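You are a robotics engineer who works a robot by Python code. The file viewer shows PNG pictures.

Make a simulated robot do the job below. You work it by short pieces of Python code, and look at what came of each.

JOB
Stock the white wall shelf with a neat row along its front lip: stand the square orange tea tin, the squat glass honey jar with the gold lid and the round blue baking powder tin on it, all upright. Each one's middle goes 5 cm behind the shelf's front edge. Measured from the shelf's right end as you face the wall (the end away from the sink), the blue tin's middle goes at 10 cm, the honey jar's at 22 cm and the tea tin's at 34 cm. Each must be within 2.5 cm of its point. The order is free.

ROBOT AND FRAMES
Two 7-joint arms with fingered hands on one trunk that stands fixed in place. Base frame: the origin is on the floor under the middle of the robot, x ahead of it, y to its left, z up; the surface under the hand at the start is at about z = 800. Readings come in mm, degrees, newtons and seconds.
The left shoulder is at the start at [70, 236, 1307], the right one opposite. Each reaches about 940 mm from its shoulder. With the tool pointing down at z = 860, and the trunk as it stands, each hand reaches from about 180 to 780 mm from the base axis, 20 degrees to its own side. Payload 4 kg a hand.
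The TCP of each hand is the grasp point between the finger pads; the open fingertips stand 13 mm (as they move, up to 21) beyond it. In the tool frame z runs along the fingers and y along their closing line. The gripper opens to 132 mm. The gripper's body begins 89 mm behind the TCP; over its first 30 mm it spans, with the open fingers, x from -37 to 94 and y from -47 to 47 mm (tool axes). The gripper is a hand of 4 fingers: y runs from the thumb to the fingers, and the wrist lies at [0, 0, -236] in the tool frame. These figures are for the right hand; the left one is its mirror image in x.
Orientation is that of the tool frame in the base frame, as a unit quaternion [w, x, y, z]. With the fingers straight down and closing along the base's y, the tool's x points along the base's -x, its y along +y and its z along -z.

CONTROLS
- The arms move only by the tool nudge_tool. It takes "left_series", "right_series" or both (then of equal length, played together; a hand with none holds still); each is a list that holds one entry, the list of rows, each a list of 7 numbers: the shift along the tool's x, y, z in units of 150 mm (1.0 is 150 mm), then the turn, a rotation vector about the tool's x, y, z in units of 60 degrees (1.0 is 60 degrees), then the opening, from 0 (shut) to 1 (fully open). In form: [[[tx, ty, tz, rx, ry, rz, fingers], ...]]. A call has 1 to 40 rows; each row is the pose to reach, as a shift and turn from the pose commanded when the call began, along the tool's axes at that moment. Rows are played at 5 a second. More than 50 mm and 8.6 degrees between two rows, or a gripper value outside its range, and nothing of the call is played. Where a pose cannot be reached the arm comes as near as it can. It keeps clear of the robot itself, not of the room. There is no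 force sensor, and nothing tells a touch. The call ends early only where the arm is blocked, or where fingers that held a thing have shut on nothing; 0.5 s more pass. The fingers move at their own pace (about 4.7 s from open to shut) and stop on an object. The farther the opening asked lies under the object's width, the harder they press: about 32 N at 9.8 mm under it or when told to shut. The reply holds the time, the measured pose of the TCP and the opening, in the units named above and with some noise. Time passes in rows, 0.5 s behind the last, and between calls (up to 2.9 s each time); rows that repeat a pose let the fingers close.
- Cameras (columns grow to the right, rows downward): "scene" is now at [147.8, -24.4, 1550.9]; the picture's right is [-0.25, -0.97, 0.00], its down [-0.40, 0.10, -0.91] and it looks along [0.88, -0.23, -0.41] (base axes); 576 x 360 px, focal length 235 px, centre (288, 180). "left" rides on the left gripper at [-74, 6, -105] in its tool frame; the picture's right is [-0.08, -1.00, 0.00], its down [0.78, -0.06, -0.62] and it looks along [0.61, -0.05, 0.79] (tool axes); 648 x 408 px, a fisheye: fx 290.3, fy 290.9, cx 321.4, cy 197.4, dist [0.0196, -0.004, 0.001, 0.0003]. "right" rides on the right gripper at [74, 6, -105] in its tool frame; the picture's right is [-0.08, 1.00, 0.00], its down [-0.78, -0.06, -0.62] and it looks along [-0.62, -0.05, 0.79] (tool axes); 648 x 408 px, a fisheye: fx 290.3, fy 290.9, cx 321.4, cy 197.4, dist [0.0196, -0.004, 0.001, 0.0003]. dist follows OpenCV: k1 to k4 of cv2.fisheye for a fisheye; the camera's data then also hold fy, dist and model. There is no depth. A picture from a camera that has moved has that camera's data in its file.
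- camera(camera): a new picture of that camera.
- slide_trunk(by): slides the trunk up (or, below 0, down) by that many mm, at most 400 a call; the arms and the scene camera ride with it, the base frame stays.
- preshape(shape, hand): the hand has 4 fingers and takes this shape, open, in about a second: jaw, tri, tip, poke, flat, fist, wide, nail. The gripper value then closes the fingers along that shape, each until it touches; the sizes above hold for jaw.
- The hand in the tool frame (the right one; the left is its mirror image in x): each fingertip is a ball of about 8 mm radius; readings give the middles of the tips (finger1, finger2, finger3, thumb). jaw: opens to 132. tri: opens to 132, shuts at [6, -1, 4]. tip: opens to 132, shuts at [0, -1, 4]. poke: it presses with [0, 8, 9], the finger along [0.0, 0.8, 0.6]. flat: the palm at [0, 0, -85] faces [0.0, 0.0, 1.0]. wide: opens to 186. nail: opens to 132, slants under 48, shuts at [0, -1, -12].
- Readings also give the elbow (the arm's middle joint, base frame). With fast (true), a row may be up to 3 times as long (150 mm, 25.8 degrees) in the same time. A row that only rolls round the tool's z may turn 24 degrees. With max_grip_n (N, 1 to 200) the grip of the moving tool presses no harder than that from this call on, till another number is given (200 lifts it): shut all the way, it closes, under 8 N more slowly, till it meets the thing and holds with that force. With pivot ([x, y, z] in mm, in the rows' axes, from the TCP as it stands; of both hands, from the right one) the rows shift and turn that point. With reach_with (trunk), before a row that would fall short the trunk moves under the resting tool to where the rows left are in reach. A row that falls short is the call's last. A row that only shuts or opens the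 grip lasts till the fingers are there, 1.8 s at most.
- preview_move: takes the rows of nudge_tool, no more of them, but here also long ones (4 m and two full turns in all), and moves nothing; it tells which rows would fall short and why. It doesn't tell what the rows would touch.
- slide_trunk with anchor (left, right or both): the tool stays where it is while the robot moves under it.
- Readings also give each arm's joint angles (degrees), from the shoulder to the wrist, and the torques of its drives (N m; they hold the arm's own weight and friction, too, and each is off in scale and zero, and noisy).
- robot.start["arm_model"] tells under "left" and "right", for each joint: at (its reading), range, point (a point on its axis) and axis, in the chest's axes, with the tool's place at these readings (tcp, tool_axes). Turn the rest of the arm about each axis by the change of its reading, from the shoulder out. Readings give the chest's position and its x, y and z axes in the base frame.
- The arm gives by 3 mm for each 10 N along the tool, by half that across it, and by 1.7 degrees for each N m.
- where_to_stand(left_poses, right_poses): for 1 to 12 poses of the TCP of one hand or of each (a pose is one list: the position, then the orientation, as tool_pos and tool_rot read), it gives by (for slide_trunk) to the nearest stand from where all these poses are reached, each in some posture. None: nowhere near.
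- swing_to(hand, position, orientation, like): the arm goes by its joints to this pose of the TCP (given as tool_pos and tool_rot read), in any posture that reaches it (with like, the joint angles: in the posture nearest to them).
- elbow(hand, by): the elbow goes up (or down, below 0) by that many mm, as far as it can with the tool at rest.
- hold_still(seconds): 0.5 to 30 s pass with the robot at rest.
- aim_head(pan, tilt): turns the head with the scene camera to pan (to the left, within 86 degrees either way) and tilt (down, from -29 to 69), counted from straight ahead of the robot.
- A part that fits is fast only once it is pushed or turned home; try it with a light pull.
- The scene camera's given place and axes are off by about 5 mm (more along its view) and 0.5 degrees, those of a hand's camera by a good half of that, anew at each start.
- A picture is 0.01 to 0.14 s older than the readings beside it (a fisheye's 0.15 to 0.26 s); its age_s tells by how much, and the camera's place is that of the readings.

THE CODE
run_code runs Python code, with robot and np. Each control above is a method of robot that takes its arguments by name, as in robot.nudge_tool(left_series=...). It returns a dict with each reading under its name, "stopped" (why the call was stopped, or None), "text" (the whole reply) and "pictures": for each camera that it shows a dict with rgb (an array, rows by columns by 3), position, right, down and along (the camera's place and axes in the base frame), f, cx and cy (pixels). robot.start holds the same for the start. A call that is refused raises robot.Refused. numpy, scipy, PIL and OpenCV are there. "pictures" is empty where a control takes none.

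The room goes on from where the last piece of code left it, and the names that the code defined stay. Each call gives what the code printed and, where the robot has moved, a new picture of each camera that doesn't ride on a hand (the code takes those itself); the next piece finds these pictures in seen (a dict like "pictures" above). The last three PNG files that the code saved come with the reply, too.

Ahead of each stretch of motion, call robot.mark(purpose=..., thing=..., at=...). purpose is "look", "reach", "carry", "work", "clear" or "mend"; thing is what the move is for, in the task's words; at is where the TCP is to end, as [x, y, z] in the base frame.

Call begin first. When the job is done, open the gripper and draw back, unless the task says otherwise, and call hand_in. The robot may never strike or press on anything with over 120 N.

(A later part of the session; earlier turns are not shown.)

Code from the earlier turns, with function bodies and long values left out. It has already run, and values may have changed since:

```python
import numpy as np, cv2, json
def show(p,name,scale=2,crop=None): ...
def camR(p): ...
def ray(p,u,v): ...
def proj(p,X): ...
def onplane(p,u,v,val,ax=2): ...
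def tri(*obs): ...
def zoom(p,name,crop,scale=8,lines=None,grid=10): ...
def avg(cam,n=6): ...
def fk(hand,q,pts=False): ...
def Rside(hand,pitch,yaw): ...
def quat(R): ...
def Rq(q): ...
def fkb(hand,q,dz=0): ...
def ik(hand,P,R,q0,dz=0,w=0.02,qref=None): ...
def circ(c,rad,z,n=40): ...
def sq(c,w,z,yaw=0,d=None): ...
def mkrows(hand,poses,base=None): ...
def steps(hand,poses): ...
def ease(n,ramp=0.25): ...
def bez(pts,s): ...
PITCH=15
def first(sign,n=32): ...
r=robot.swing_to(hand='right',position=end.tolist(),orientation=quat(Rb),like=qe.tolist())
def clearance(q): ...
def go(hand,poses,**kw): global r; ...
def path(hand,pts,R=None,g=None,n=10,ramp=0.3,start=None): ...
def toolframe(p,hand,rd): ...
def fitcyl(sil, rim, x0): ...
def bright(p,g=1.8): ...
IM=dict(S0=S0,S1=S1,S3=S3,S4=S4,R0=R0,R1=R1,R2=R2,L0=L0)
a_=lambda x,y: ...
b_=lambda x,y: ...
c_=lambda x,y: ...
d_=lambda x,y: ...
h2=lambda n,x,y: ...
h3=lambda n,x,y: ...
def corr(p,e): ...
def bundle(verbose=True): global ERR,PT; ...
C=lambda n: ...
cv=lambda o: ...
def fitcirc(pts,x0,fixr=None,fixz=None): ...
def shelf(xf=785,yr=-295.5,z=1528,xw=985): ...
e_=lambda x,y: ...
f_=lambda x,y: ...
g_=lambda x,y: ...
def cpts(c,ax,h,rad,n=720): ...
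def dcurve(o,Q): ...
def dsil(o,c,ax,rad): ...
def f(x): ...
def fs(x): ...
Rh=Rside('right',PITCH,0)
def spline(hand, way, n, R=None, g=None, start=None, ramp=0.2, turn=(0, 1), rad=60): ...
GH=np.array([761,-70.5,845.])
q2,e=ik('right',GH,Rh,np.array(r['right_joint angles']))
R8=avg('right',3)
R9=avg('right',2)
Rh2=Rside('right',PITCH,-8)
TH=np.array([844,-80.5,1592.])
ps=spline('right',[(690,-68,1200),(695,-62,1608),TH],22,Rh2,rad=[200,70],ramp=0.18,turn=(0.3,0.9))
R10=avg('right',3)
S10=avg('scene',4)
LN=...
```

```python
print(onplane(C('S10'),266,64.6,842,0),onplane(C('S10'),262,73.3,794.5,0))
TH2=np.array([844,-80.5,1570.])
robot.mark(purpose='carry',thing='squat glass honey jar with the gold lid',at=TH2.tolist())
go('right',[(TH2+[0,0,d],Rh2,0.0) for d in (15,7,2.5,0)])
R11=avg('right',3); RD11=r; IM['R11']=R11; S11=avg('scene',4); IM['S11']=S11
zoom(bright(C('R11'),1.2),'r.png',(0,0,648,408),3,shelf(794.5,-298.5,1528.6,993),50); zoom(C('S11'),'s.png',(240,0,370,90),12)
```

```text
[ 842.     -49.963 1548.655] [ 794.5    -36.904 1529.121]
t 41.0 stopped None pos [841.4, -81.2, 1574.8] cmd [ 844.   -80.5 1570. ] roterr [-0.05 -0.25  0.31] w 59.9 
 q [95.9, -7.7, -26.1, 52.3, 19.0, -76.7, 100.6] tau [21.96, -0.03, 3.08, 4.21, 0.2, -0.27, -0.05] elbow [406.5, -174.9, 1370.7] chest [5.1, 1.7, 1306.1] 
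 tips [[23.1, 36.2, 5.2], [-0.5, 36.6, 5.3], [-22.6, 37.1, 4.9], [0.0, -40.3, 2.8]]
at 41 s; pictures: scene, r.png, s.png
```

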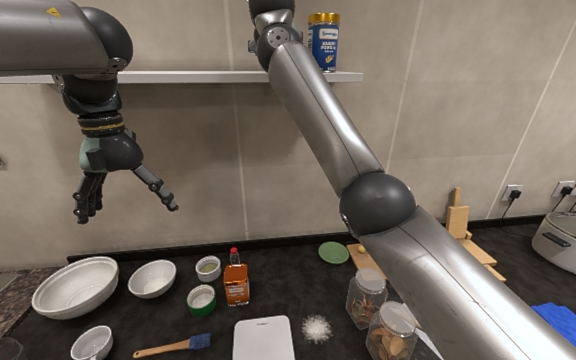

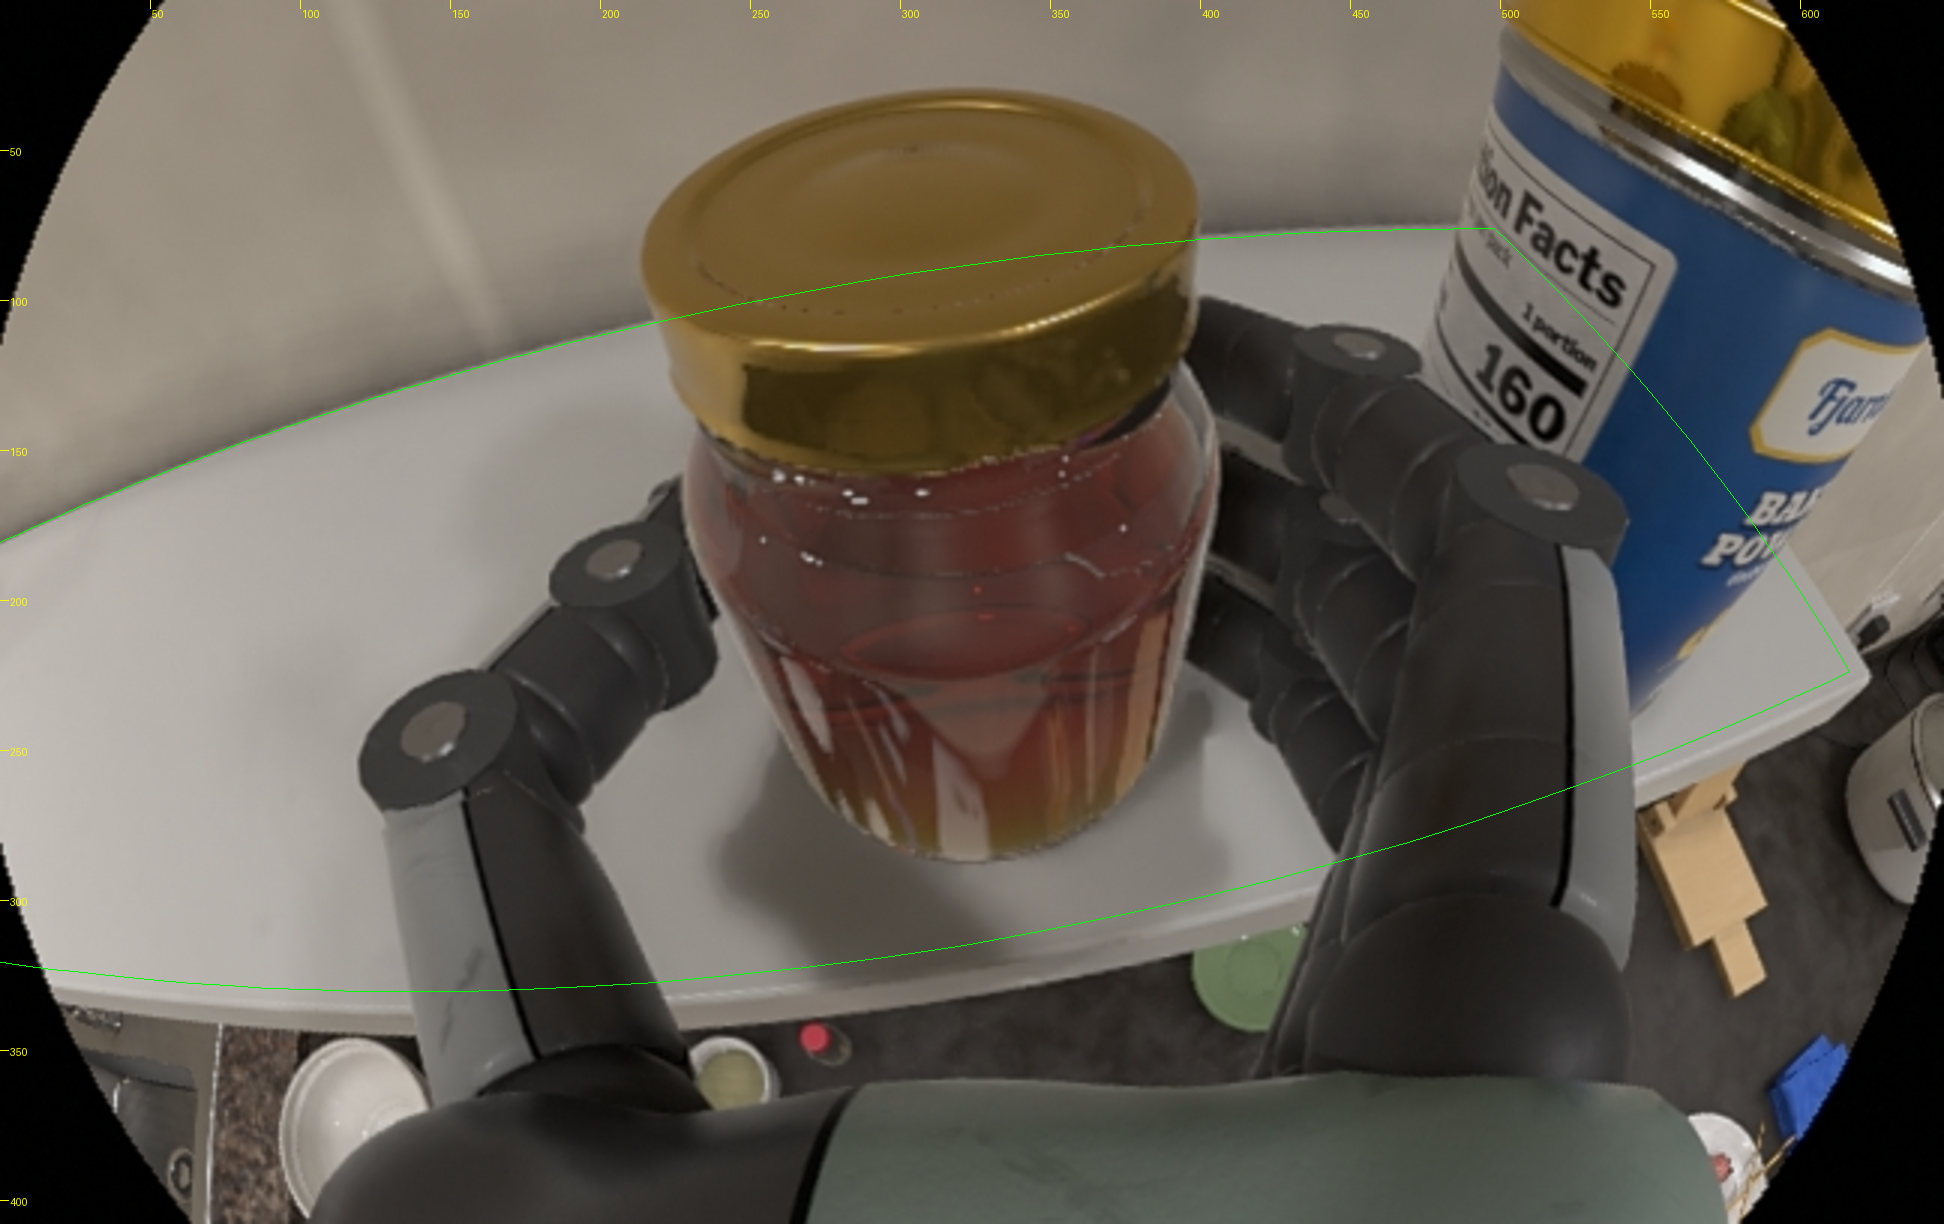

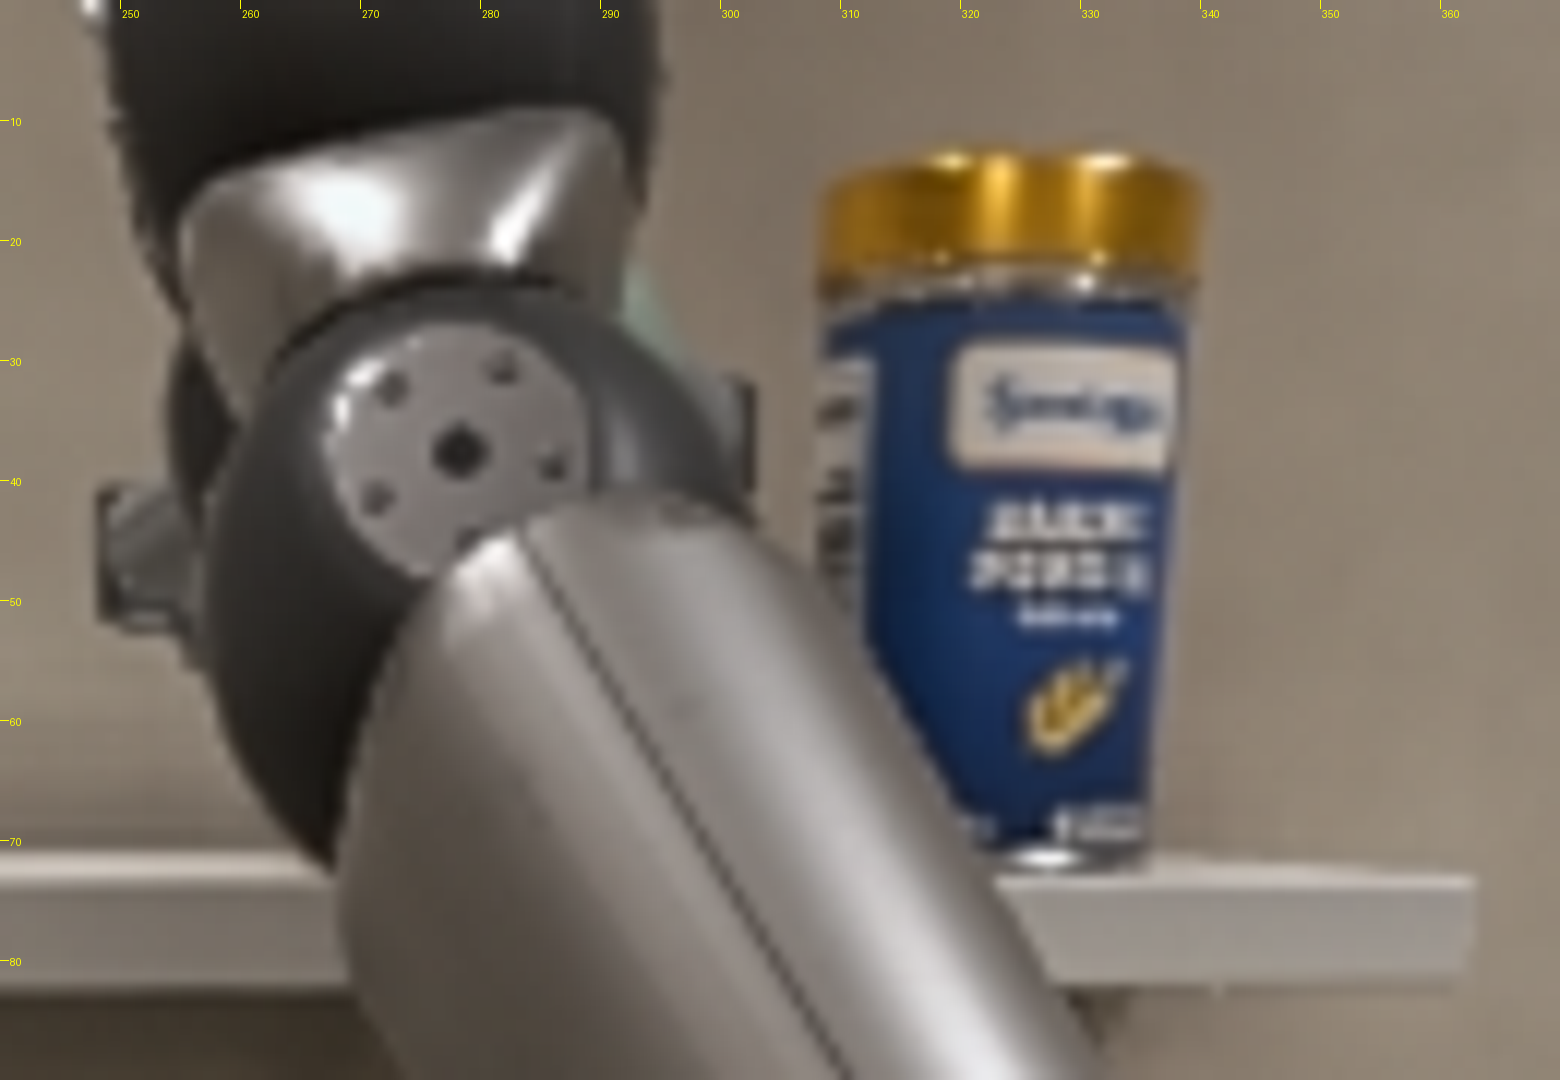

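```python
ram=[cv(o) for o in (('S8',180+150/6,220+387/6),('S8',180+41/6,220+482/6),('S8',180+210/6,220+440/6),('S8',180+100/6,220+533/6),h3('R7',3,650),h3('R7',60,535),h3('R7',120,468),h3('R7',30,684),h3('R7',110,620),h2('R1',153,535),h2('R1',190,471),h2('R1',178,567),h3('R9',8,850),h3('R9',50,928),h3('R9',120,870))]
print('ramekin',fitcirc(ram,[722,203,855,45]))
TEA=np.array([751,83.])
LNT=[sq(TEA,74,806),sq(TEA,77,913),sq(TEA,77,897)]
zoom(bright(C('R7'),1.3),'a.png',(0,20,240,270),5,LNT); zoom(C('S8'),'b.png',(180,240,270,325),12,LNT); zoom(C('R4'),'c.png',(215,305,285,370),14,LNT)
for pitch in (15,10):
    Rt=Rside('right',pitch,0)
    op=(TH2,Rh2,0.645); ax=np.array([np.cos(np.radians(-8)),np.sin(np.radians(-8)),0])
    back=spline('right',[TH2-ax*105+[0,0,12]],5,start=op,ramp=0.4)
    down=spline('right',[(700,-58,1570),(700,10,1200),(665,82,940),(680,82,888)],22,Rt,0.75,start=back[-1],rad=[50,150,40])
    ps=[op]+back[1::2]+down[1::2]+[(np.array([750,82,868.]),Rt,.75)]
    ps+=spline('right',[(745,80,980),(700,20,1180),(700,25,1630),(843,40,1615),(843,40,1597)],20,start=ps[-1])
    print(pitch,robot.preview_move(right_series=[mkrows('right',ps)])['text'])
```

```text
ramekin (array([730. , 200.9, 848.4,  44.9]), array([ 0.1, -0.2,  0.3,  0.8,  0.5, -0.9,  1.4,  0.2, -0.5,  0.1, -0.6,
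        1.9, -1.1, -1.2,  0. ]))
15 every row is in reach
right fingertips at the last pose, as now bent (base frame): [[854.0, 4.0, 1618.0], [848.0, 3.0, 1596.0], [842.0, 3.0, 1573.0], [846.0, 81.0, 1596.0]]
10 every row is in reach
right fingertips at the last pose, as now bent (base frame): [[852.0, 4.0, 1619.0], [848.0, 3.0, 1596.0], [844.0, 3.0, 1573.0], [846.0, 81.0, 1596.0]]
at 41 s; pictures: scene, a.png, b.png, c.png
```

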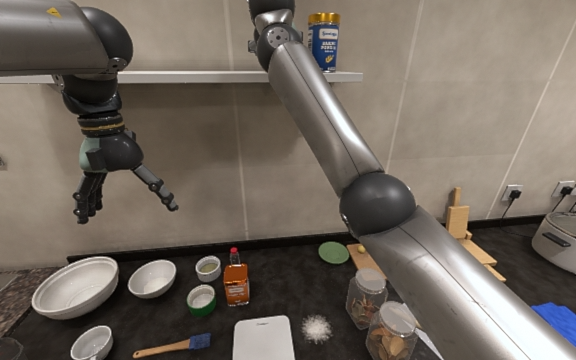

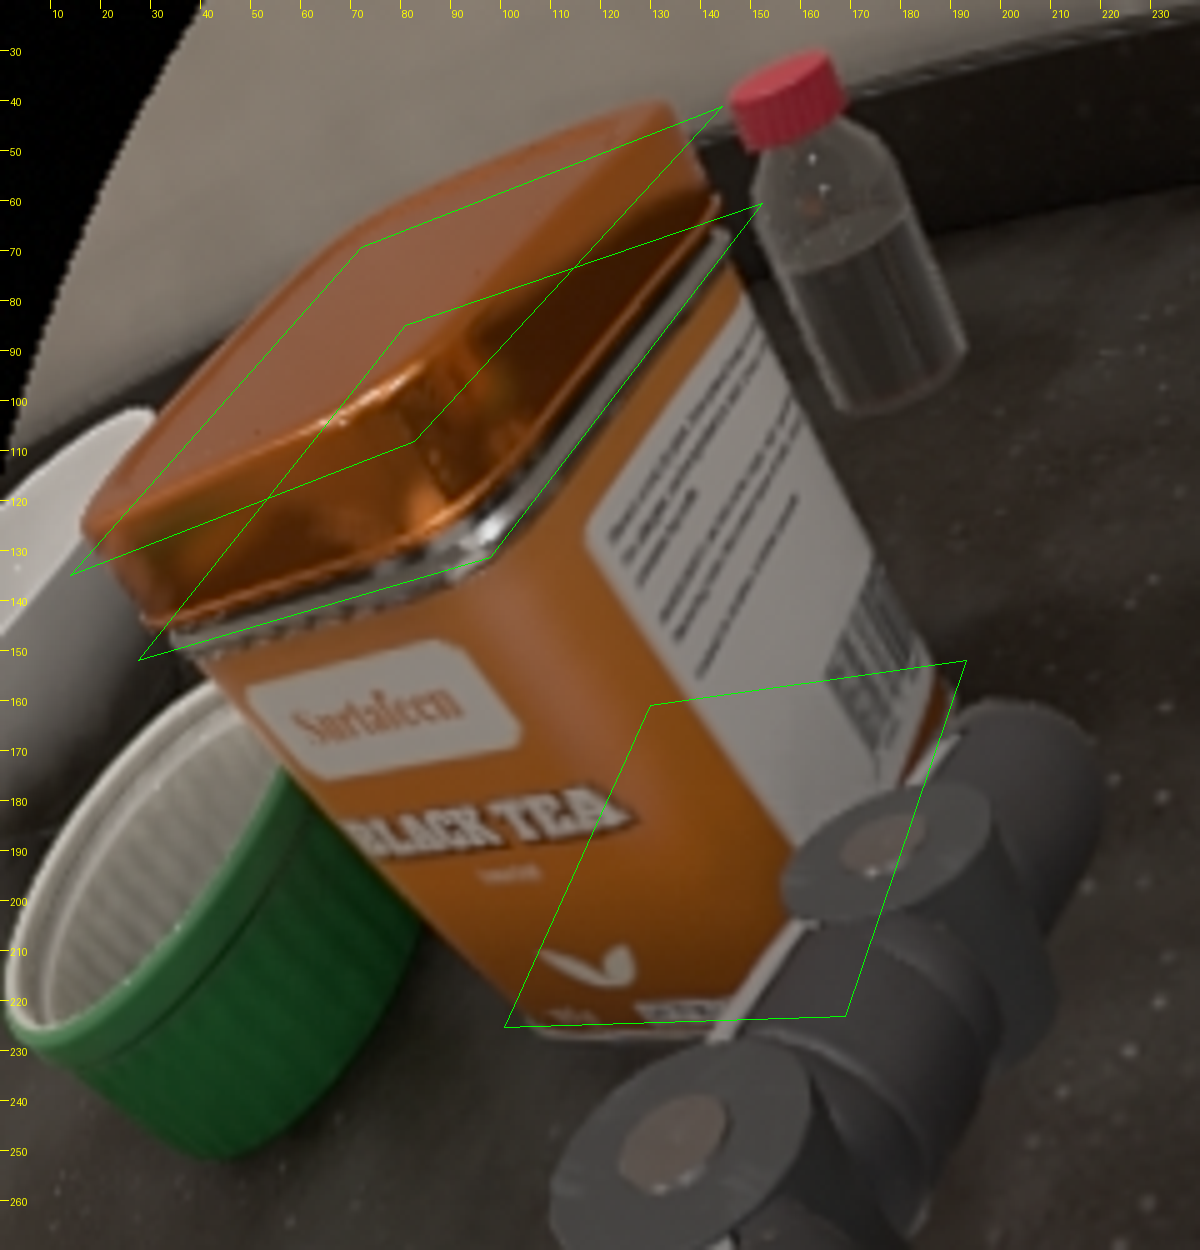

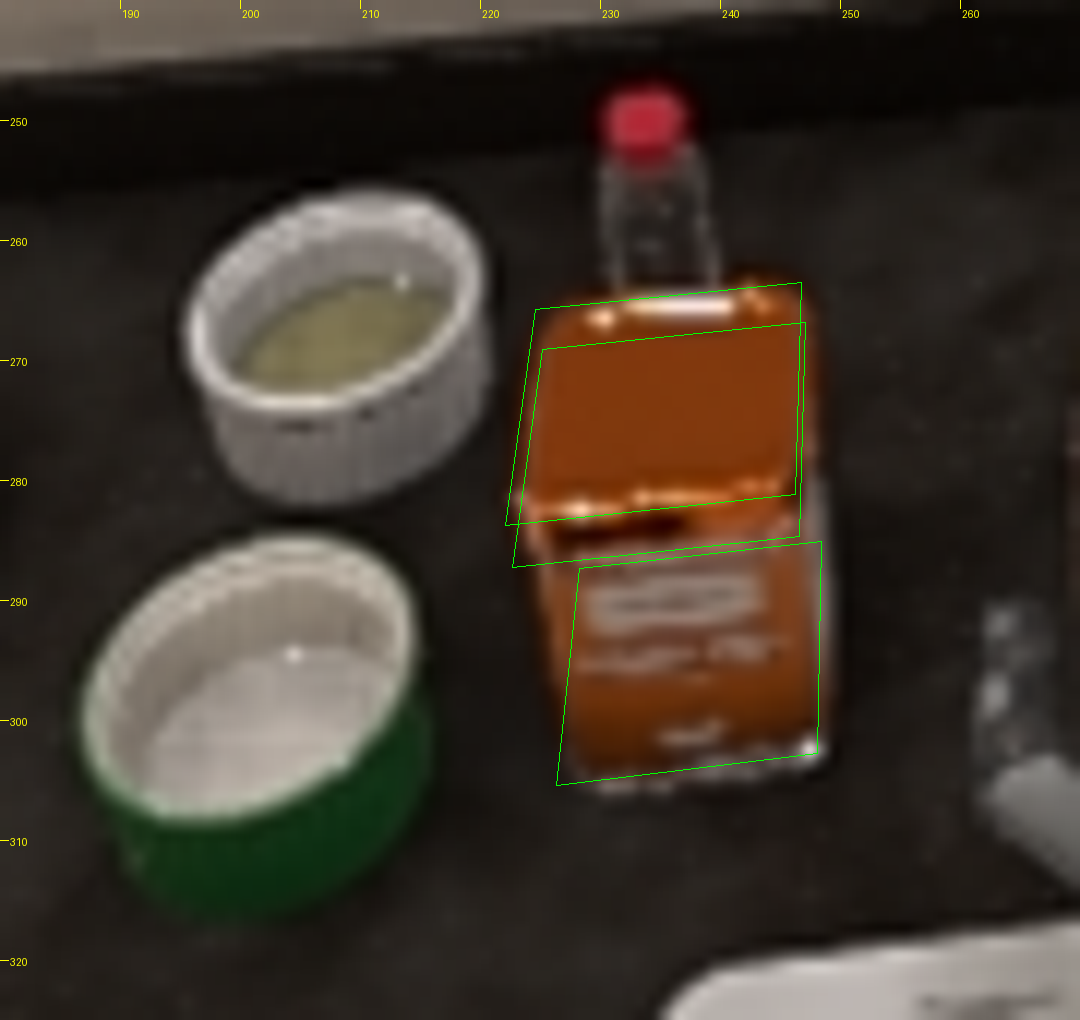

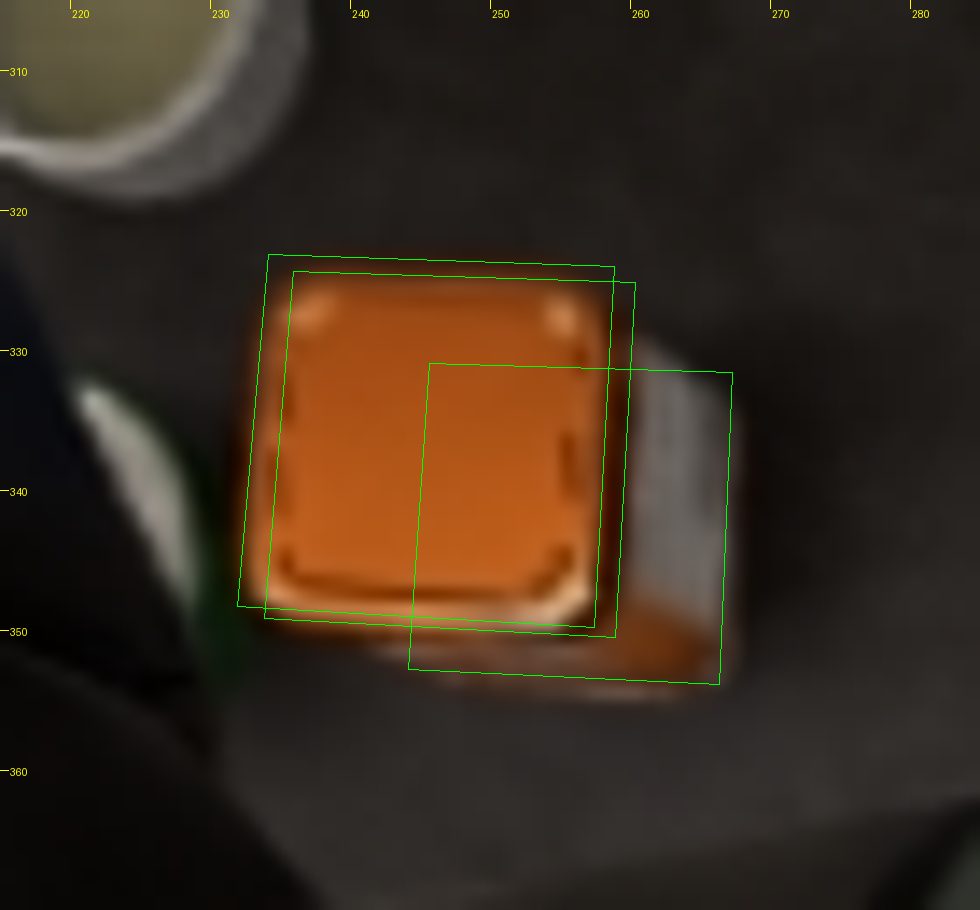

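```python
Rt=Rside('right',12,0)
B1=TH2-ax*105+[0,0,12]
robot.mark(purpose='clear',thing='squat glass honey jar with the gold lid',at=B1.tolist())
go('right',[(TH2,Rh2,0.645)])
assert r['right_gripper_width']>81
go('right',spline('right',[B1],5,ramp=0.4))
R12=avg('right',3); RD12=r; IM['R12']=R12
LN=shelf(793,-299.5,1530,993)+[circ((843,-199.5),40,1530),circ((843,-79.5),33,1530)]
zoom(bright(C('R12'),1.2),'a.png',(0,0,648,408),3,LN,50)
preT=np.array([672,80.5,884.])
robot.mark(purpose='reach',thing='square orange tea tin',at=[746,81,868])
go('right',spline('right',[(705,-60,1572),(705,0,1200),(655,79,930),preT],22,Rt,0.73,rad=[50,150,40]))
R13=avg('right',4); RD13=r; IM['R13']=R13; S13=avg('scene',4); IM['S13']=S13
TEA=np.array([748.5,82.]); LNT=[sq(TEA,76,805),sq(TEA,78,917),sq(TEA,78,901)]
zoom(bright(C('R13'),1.3),'r.png',(0,0,648,408),3,LNT,50); show(S13,'s.png',3)
```

```text
t 42.5 stopped None pos [843.4, -81.0, 1570.9] cmd [ 844.   -80.5 1570. ] roterr [0.13 0.06 0.3 ] w 82.2 
 q [95.6, -7.7, -26.2, 52.2, 19.1, -76.7, 100.7] tau [24.8, -0.18, 3.54, 5.57, 0.2, 0.97, -0.07] elbow [409.3, -174.4, 1368.8] chest [5.2, 1.6, 1305.9] 
 tips [[23.2, 50.2, 4.5], [0.4, 50.1, 4.8], [-22.4, 50.1, 5.5], [0.0, -53.0, 2.8]]
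t 44.5 stopped None pos [741.1, -67.5, 1581.6] cmd [ 740.   -65.9 1582. ] roterr [0.04 0.06 0.23] w 82.2 
 q [93.0, -1.5, -36.2, 76.5, 26.6, -97.1, 100.4] tau [22.83, -0.15, 6.02, 2.61, 0.12, 0.96, -0.1] elbow [416.5, -208.5, 1349.1] chest [4.9, 1.4, 1305.9] 
 tips [[22.4, 51.1, 4.0], [0.4, 50.1, 4.8], [-22.4, 50.1, 5.5], [0.0, -53.0, 2.8]]
t 49.9 stopped None pos [672.4, 79.6, 883.3] cmd [672.   80.5 884. ] roterr [-0.03  0.34 -0.32] w 95.4 
 q [50.4, -1.7, -112.4, 61.3, 59.2, -61.1, 149.1] tau [17.59, -5.32, 7.03, 2.59, 1.25, 0.38, -0.08] elbow [328.4, -197.1, 1077.4] chest [4.5, 0.6, 1305.9] 
 tips [[23.4, 56.2, 5.2], [0.0, 55.6, 6.6], [-23.2, 55.5, 5.7], [0.7, -57.2, 4.3]]
at 50 s; pictures: scene, a.png, r.png, s.png
```

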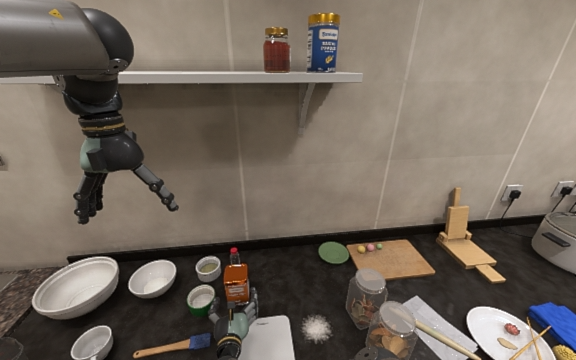

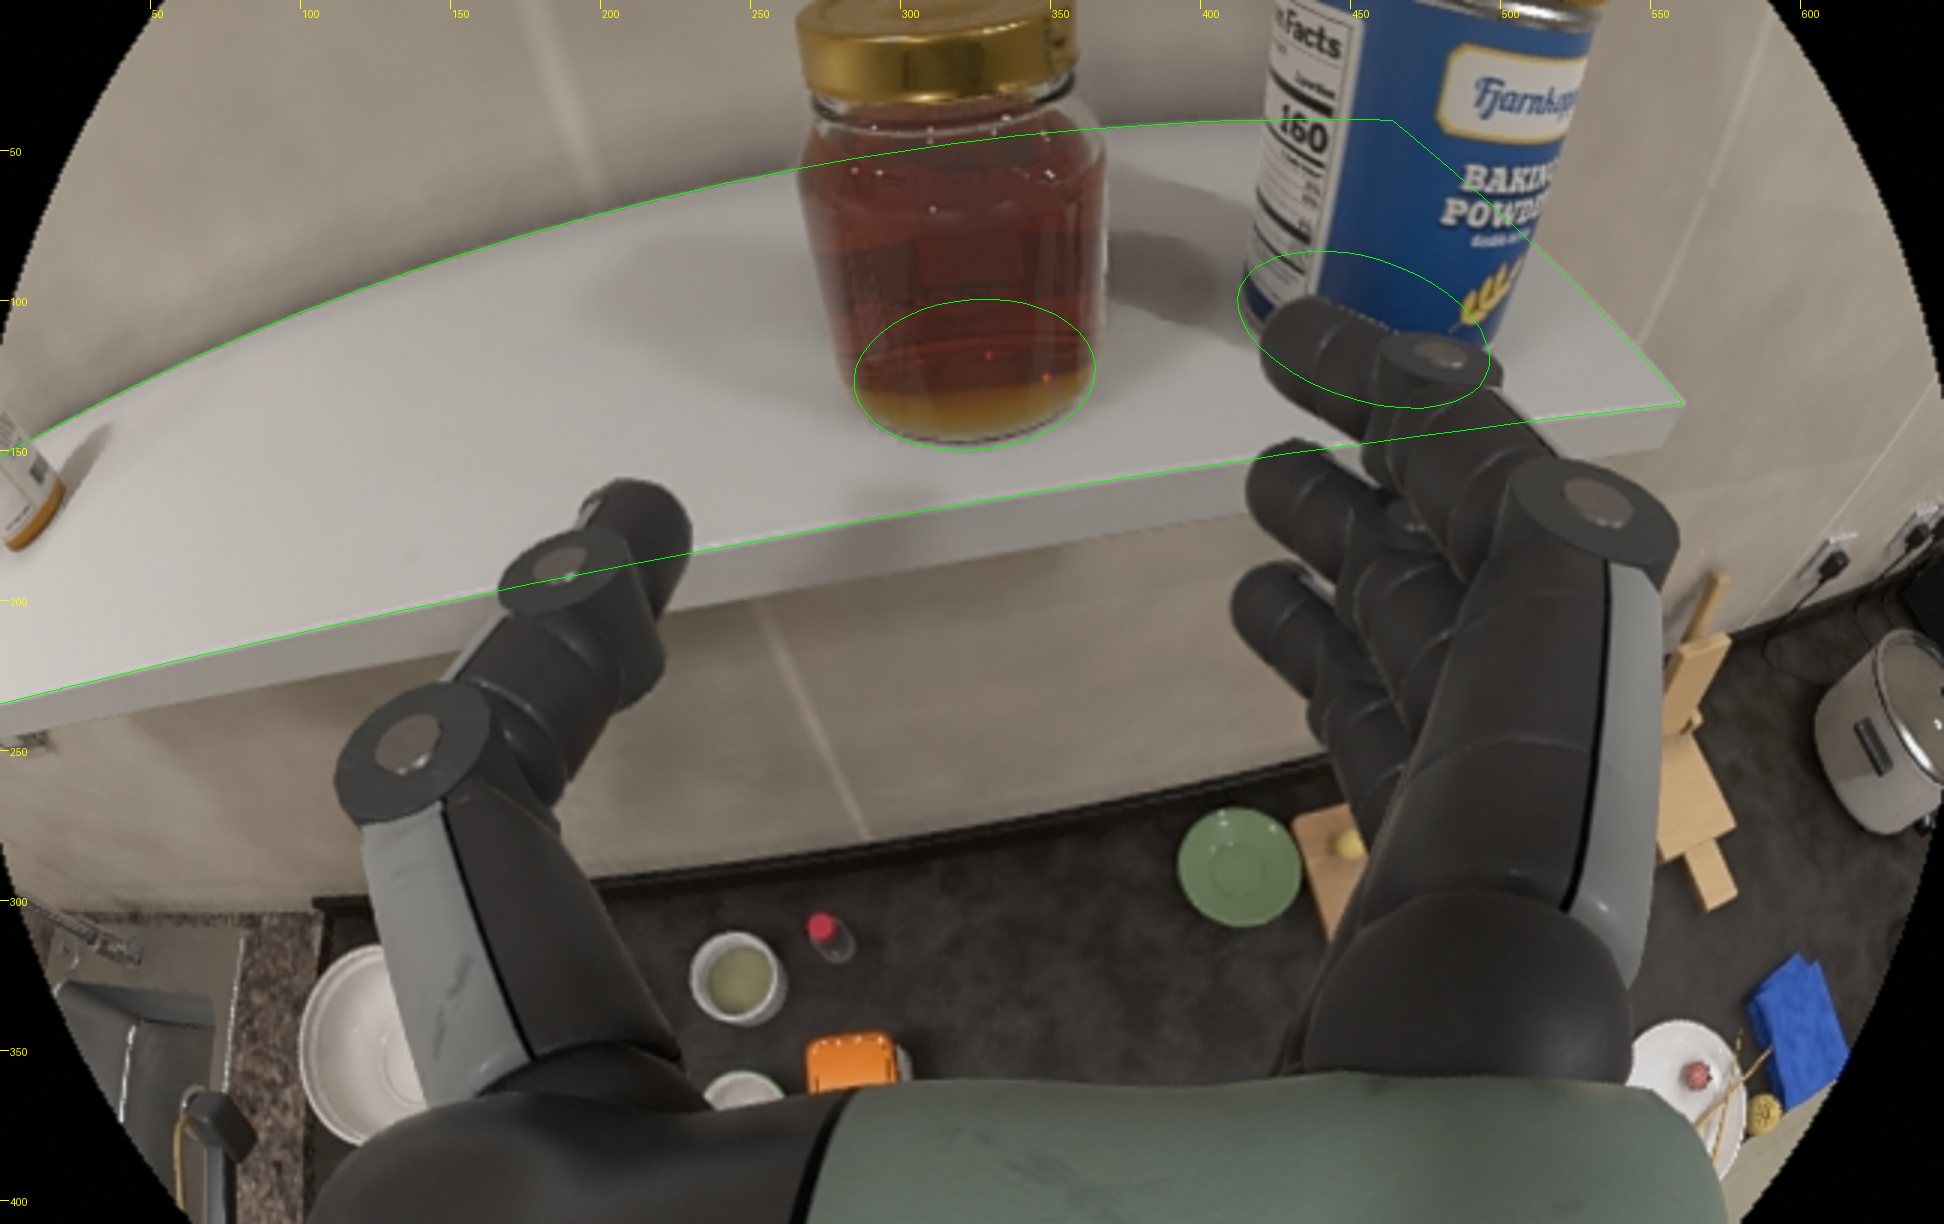

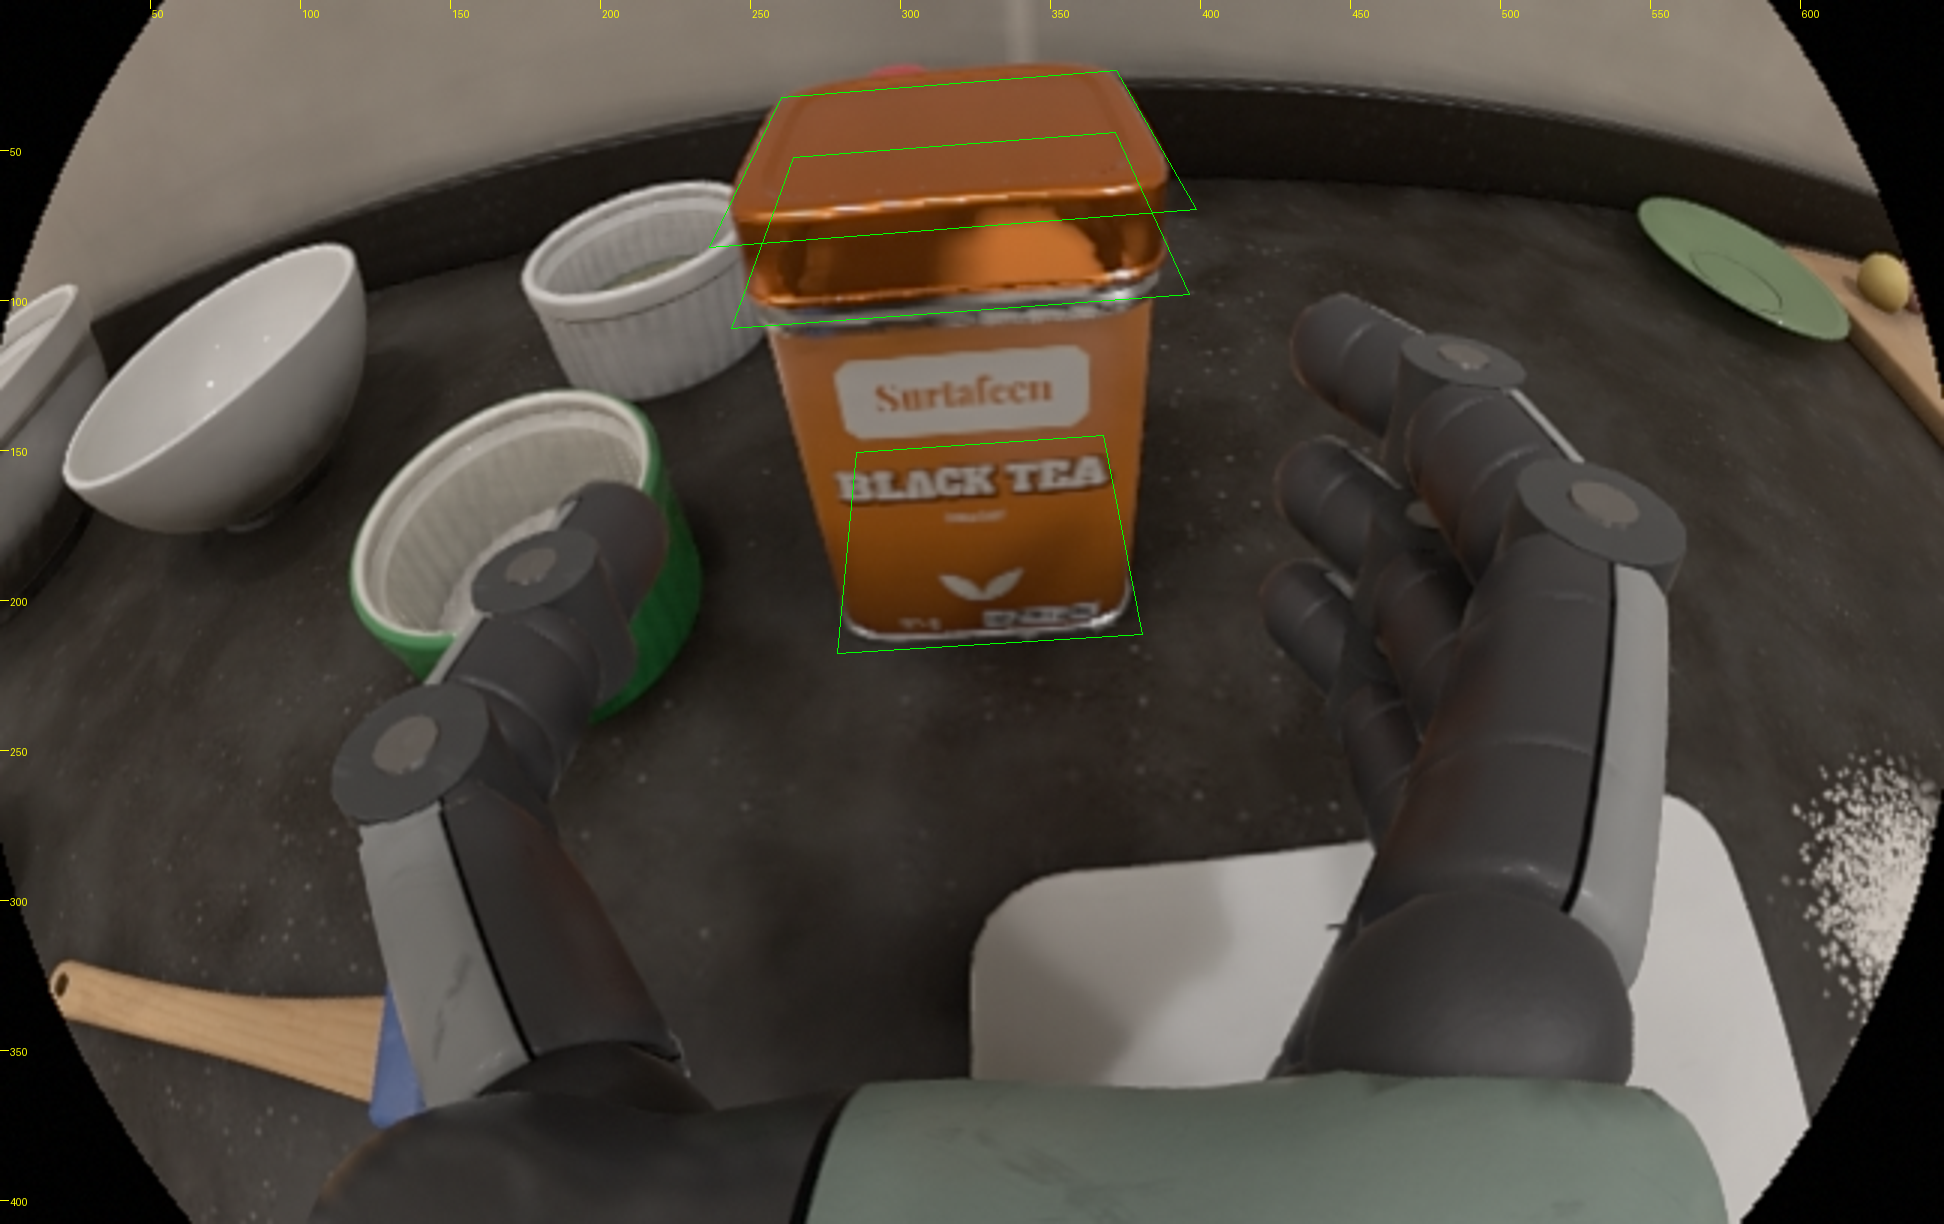

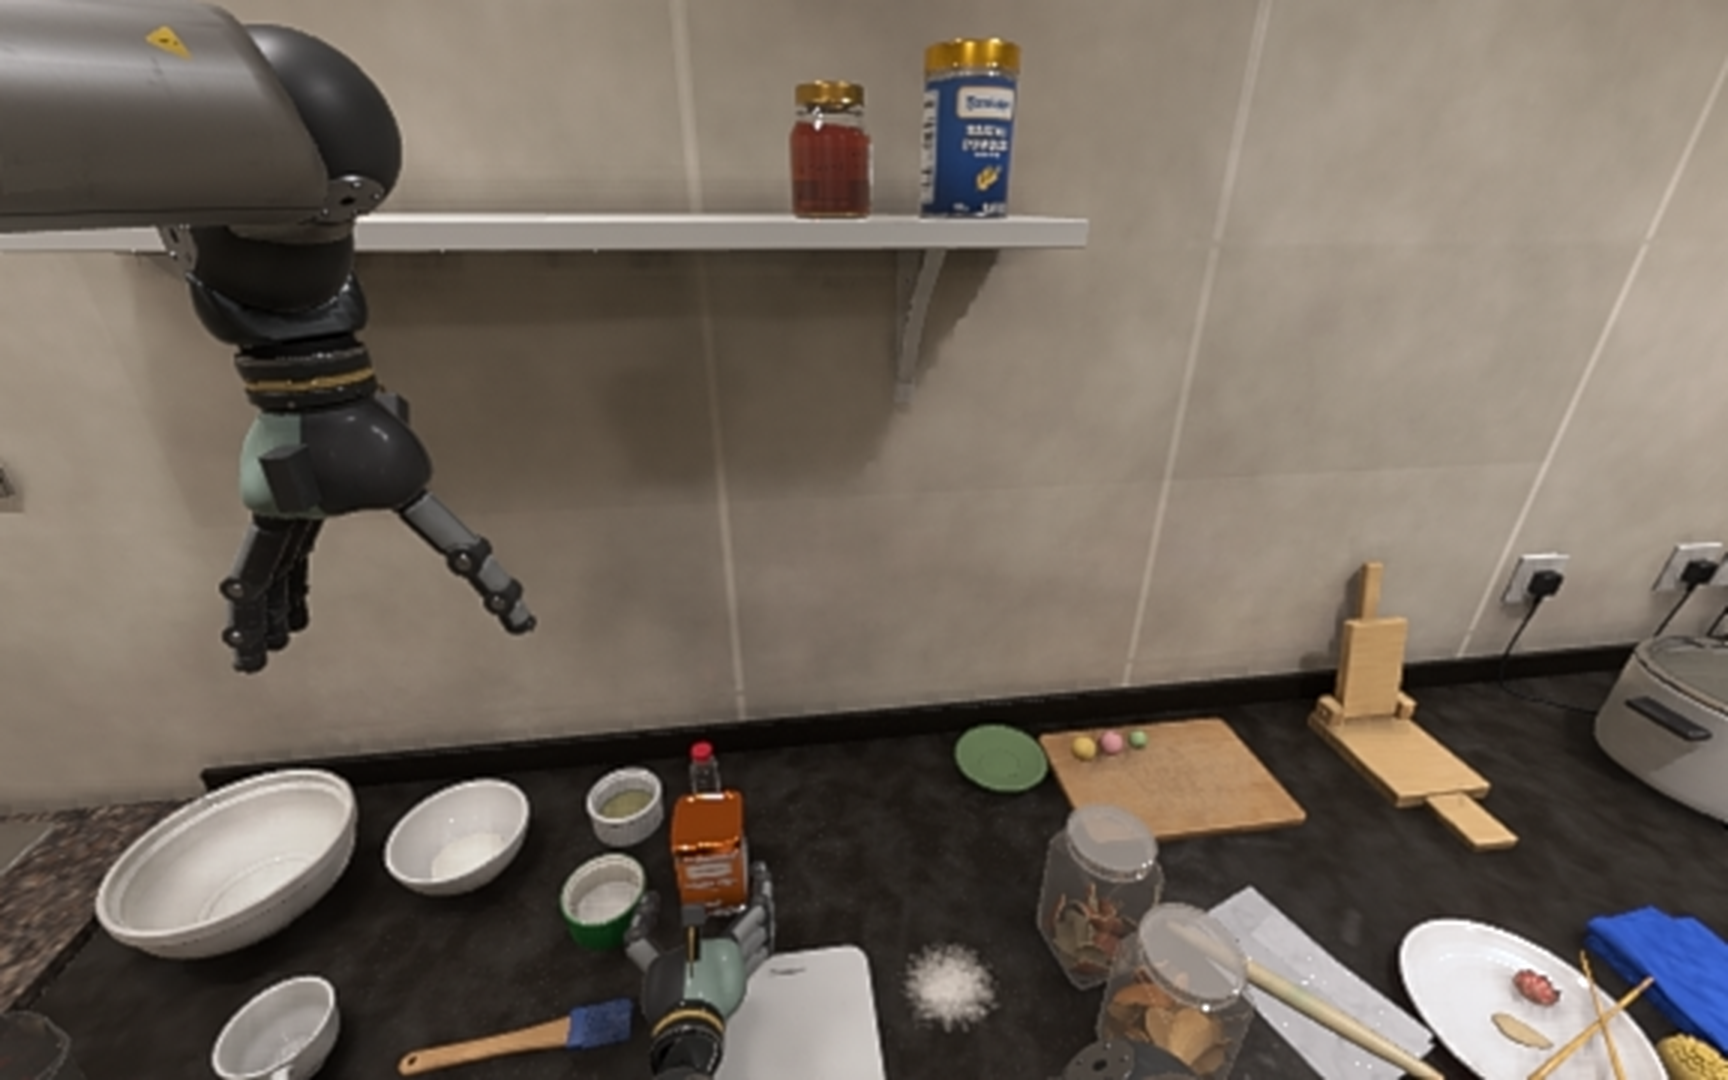

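```python
GT=np.array([748,82,868.])
robot.mark(purpose='reach',thing='square orange tea tin',at=GT.tolist())
go('right',path('right',[GT],n=5,ramp=0.4)+[(GT,Rt,0.0)])
R14=avg('right',3); RD14=r; IM['R14']=R14
zoom(bright(C('R14'),1.3),'r.png',(0,0,648,408),3,None,50)
TT=np.array([842,38.5,1616.])
psT=spline('right',[(745,78,970),(700,20,1180),(700,25,1634),TT],24,rad=[60,100,70],ramp=0.18)
print(steps('right',psT),robot.preview_move(right_series=[mkrows('right',psT)])['text'])
Pl,Tl,pl=fkb('left',r['left_joint angles'])
def segs(P,T,pts): return [(pts[3],pts[4],55),(pts[4],pts[5],48),(pts[5],P-T[:,2]*89,48),(P-T[:,2]*89,P-T[:,1]*75,14)]
q=np.array(r['right_joint angles'])
for i,(p,R,g) in enumerate(psT):
    q,e=ik('right',p,R,q); t=np.linspace(0,1,15)[:,None]
    d=min(np.linalg.norm((a+t*(b-a))[:,None]-(c+t*(d_2-c))[None],axis=2).min()-r1-r2 for a,b,r1 in segs(*fkb('right',q)) for c,d_2,r2 in segs(Pl,Tl,pl))
    if i%2: print(p.round(),q.round(),round(e,1),'to left arm',round(d))
```

```text
t 53.4 stopped None pos [749.1, 82.7, 869.2] cmd [748.  82. 868.] roterr [ 0.06  0.34 -0.25] w 66.6 
 q [45.5, -9.4, -95.0, 38.2, 44.2, -41.4, 153.3] tau [18.34, -7.26, 4.52, 3.56, 1.7, 0.25, -0.15] elbow [310.6, -145.8, 1069.5] chest [4.8, 0.9, 1306.3] 
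 tips [[23.4, 42.6, 4.7], [0.3, 41.7, 4.4], [-22.2, 42.1, 4.4], [0.2, -43.0, 3.2]]
(np.float64(45.135137635242124), np.float64(3.1458033060698648e-15)) every row is in reach
right fingertips at the last pose, as now bent (base frame): [[852.0, -3.0, 1637.0], [847.0, -3.0, 1615.0], [842.0, -3.0, 1592.0], [845.0, 82.0, 1615.0]]
[747.  81. 889.] [ 47.  -6. -94.  45.  45. -44. 150.] 0.0 to left arm 310
[744.  77. 951.] [ 51.  -0. -93.  61.  48. -52. 142.] 0.0 to left arm 252
[ 730.   59. 1038.] [ 57.   7. -93.  79.  53. -64. 133.] 0.0 to left arm 181
[ 713.   37. 1124.] [ 65.  13. -93.  93.  58. -74. 126.] 0.0 to left arm 126
[ 702.   23. 1213.] [ 72.  15. -87. 102.  56. -83. 121.] 0.0 to left arm 87
[ 700.   21. 1303.] [ 74.  13. -75. 103.  52. -89. 114.] 0.0 to left arm 82
[ 700.   22. 1393.] [ 78.   7. -63.  99.  47. -94. 106.] 0.0 to left arm 115
[ 700.   23. 1483.] [ 84.   0. -52.  92.  43. -97.  99.] 0.0 to left arm 68
[ 700.   24. 1574.] [ 92.  -7. -42.  80.  38. -97.  94.] 0.0 to left arm 60
[ 759.   31. 1626.] [100. -17. -28.  56.  29. -82.  93.] 0.0 to left arm 55
[ 821.   37. 1619.] [106. -20. -20.  35.  20. -67.  98.] 0.0 to left arm 51
[ 842.   38. 1616.] [112. -22. -17.  22.  15. -60. 104.] 0.0 to left arm 56
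at 53 s; pictures: scene, r.png
```

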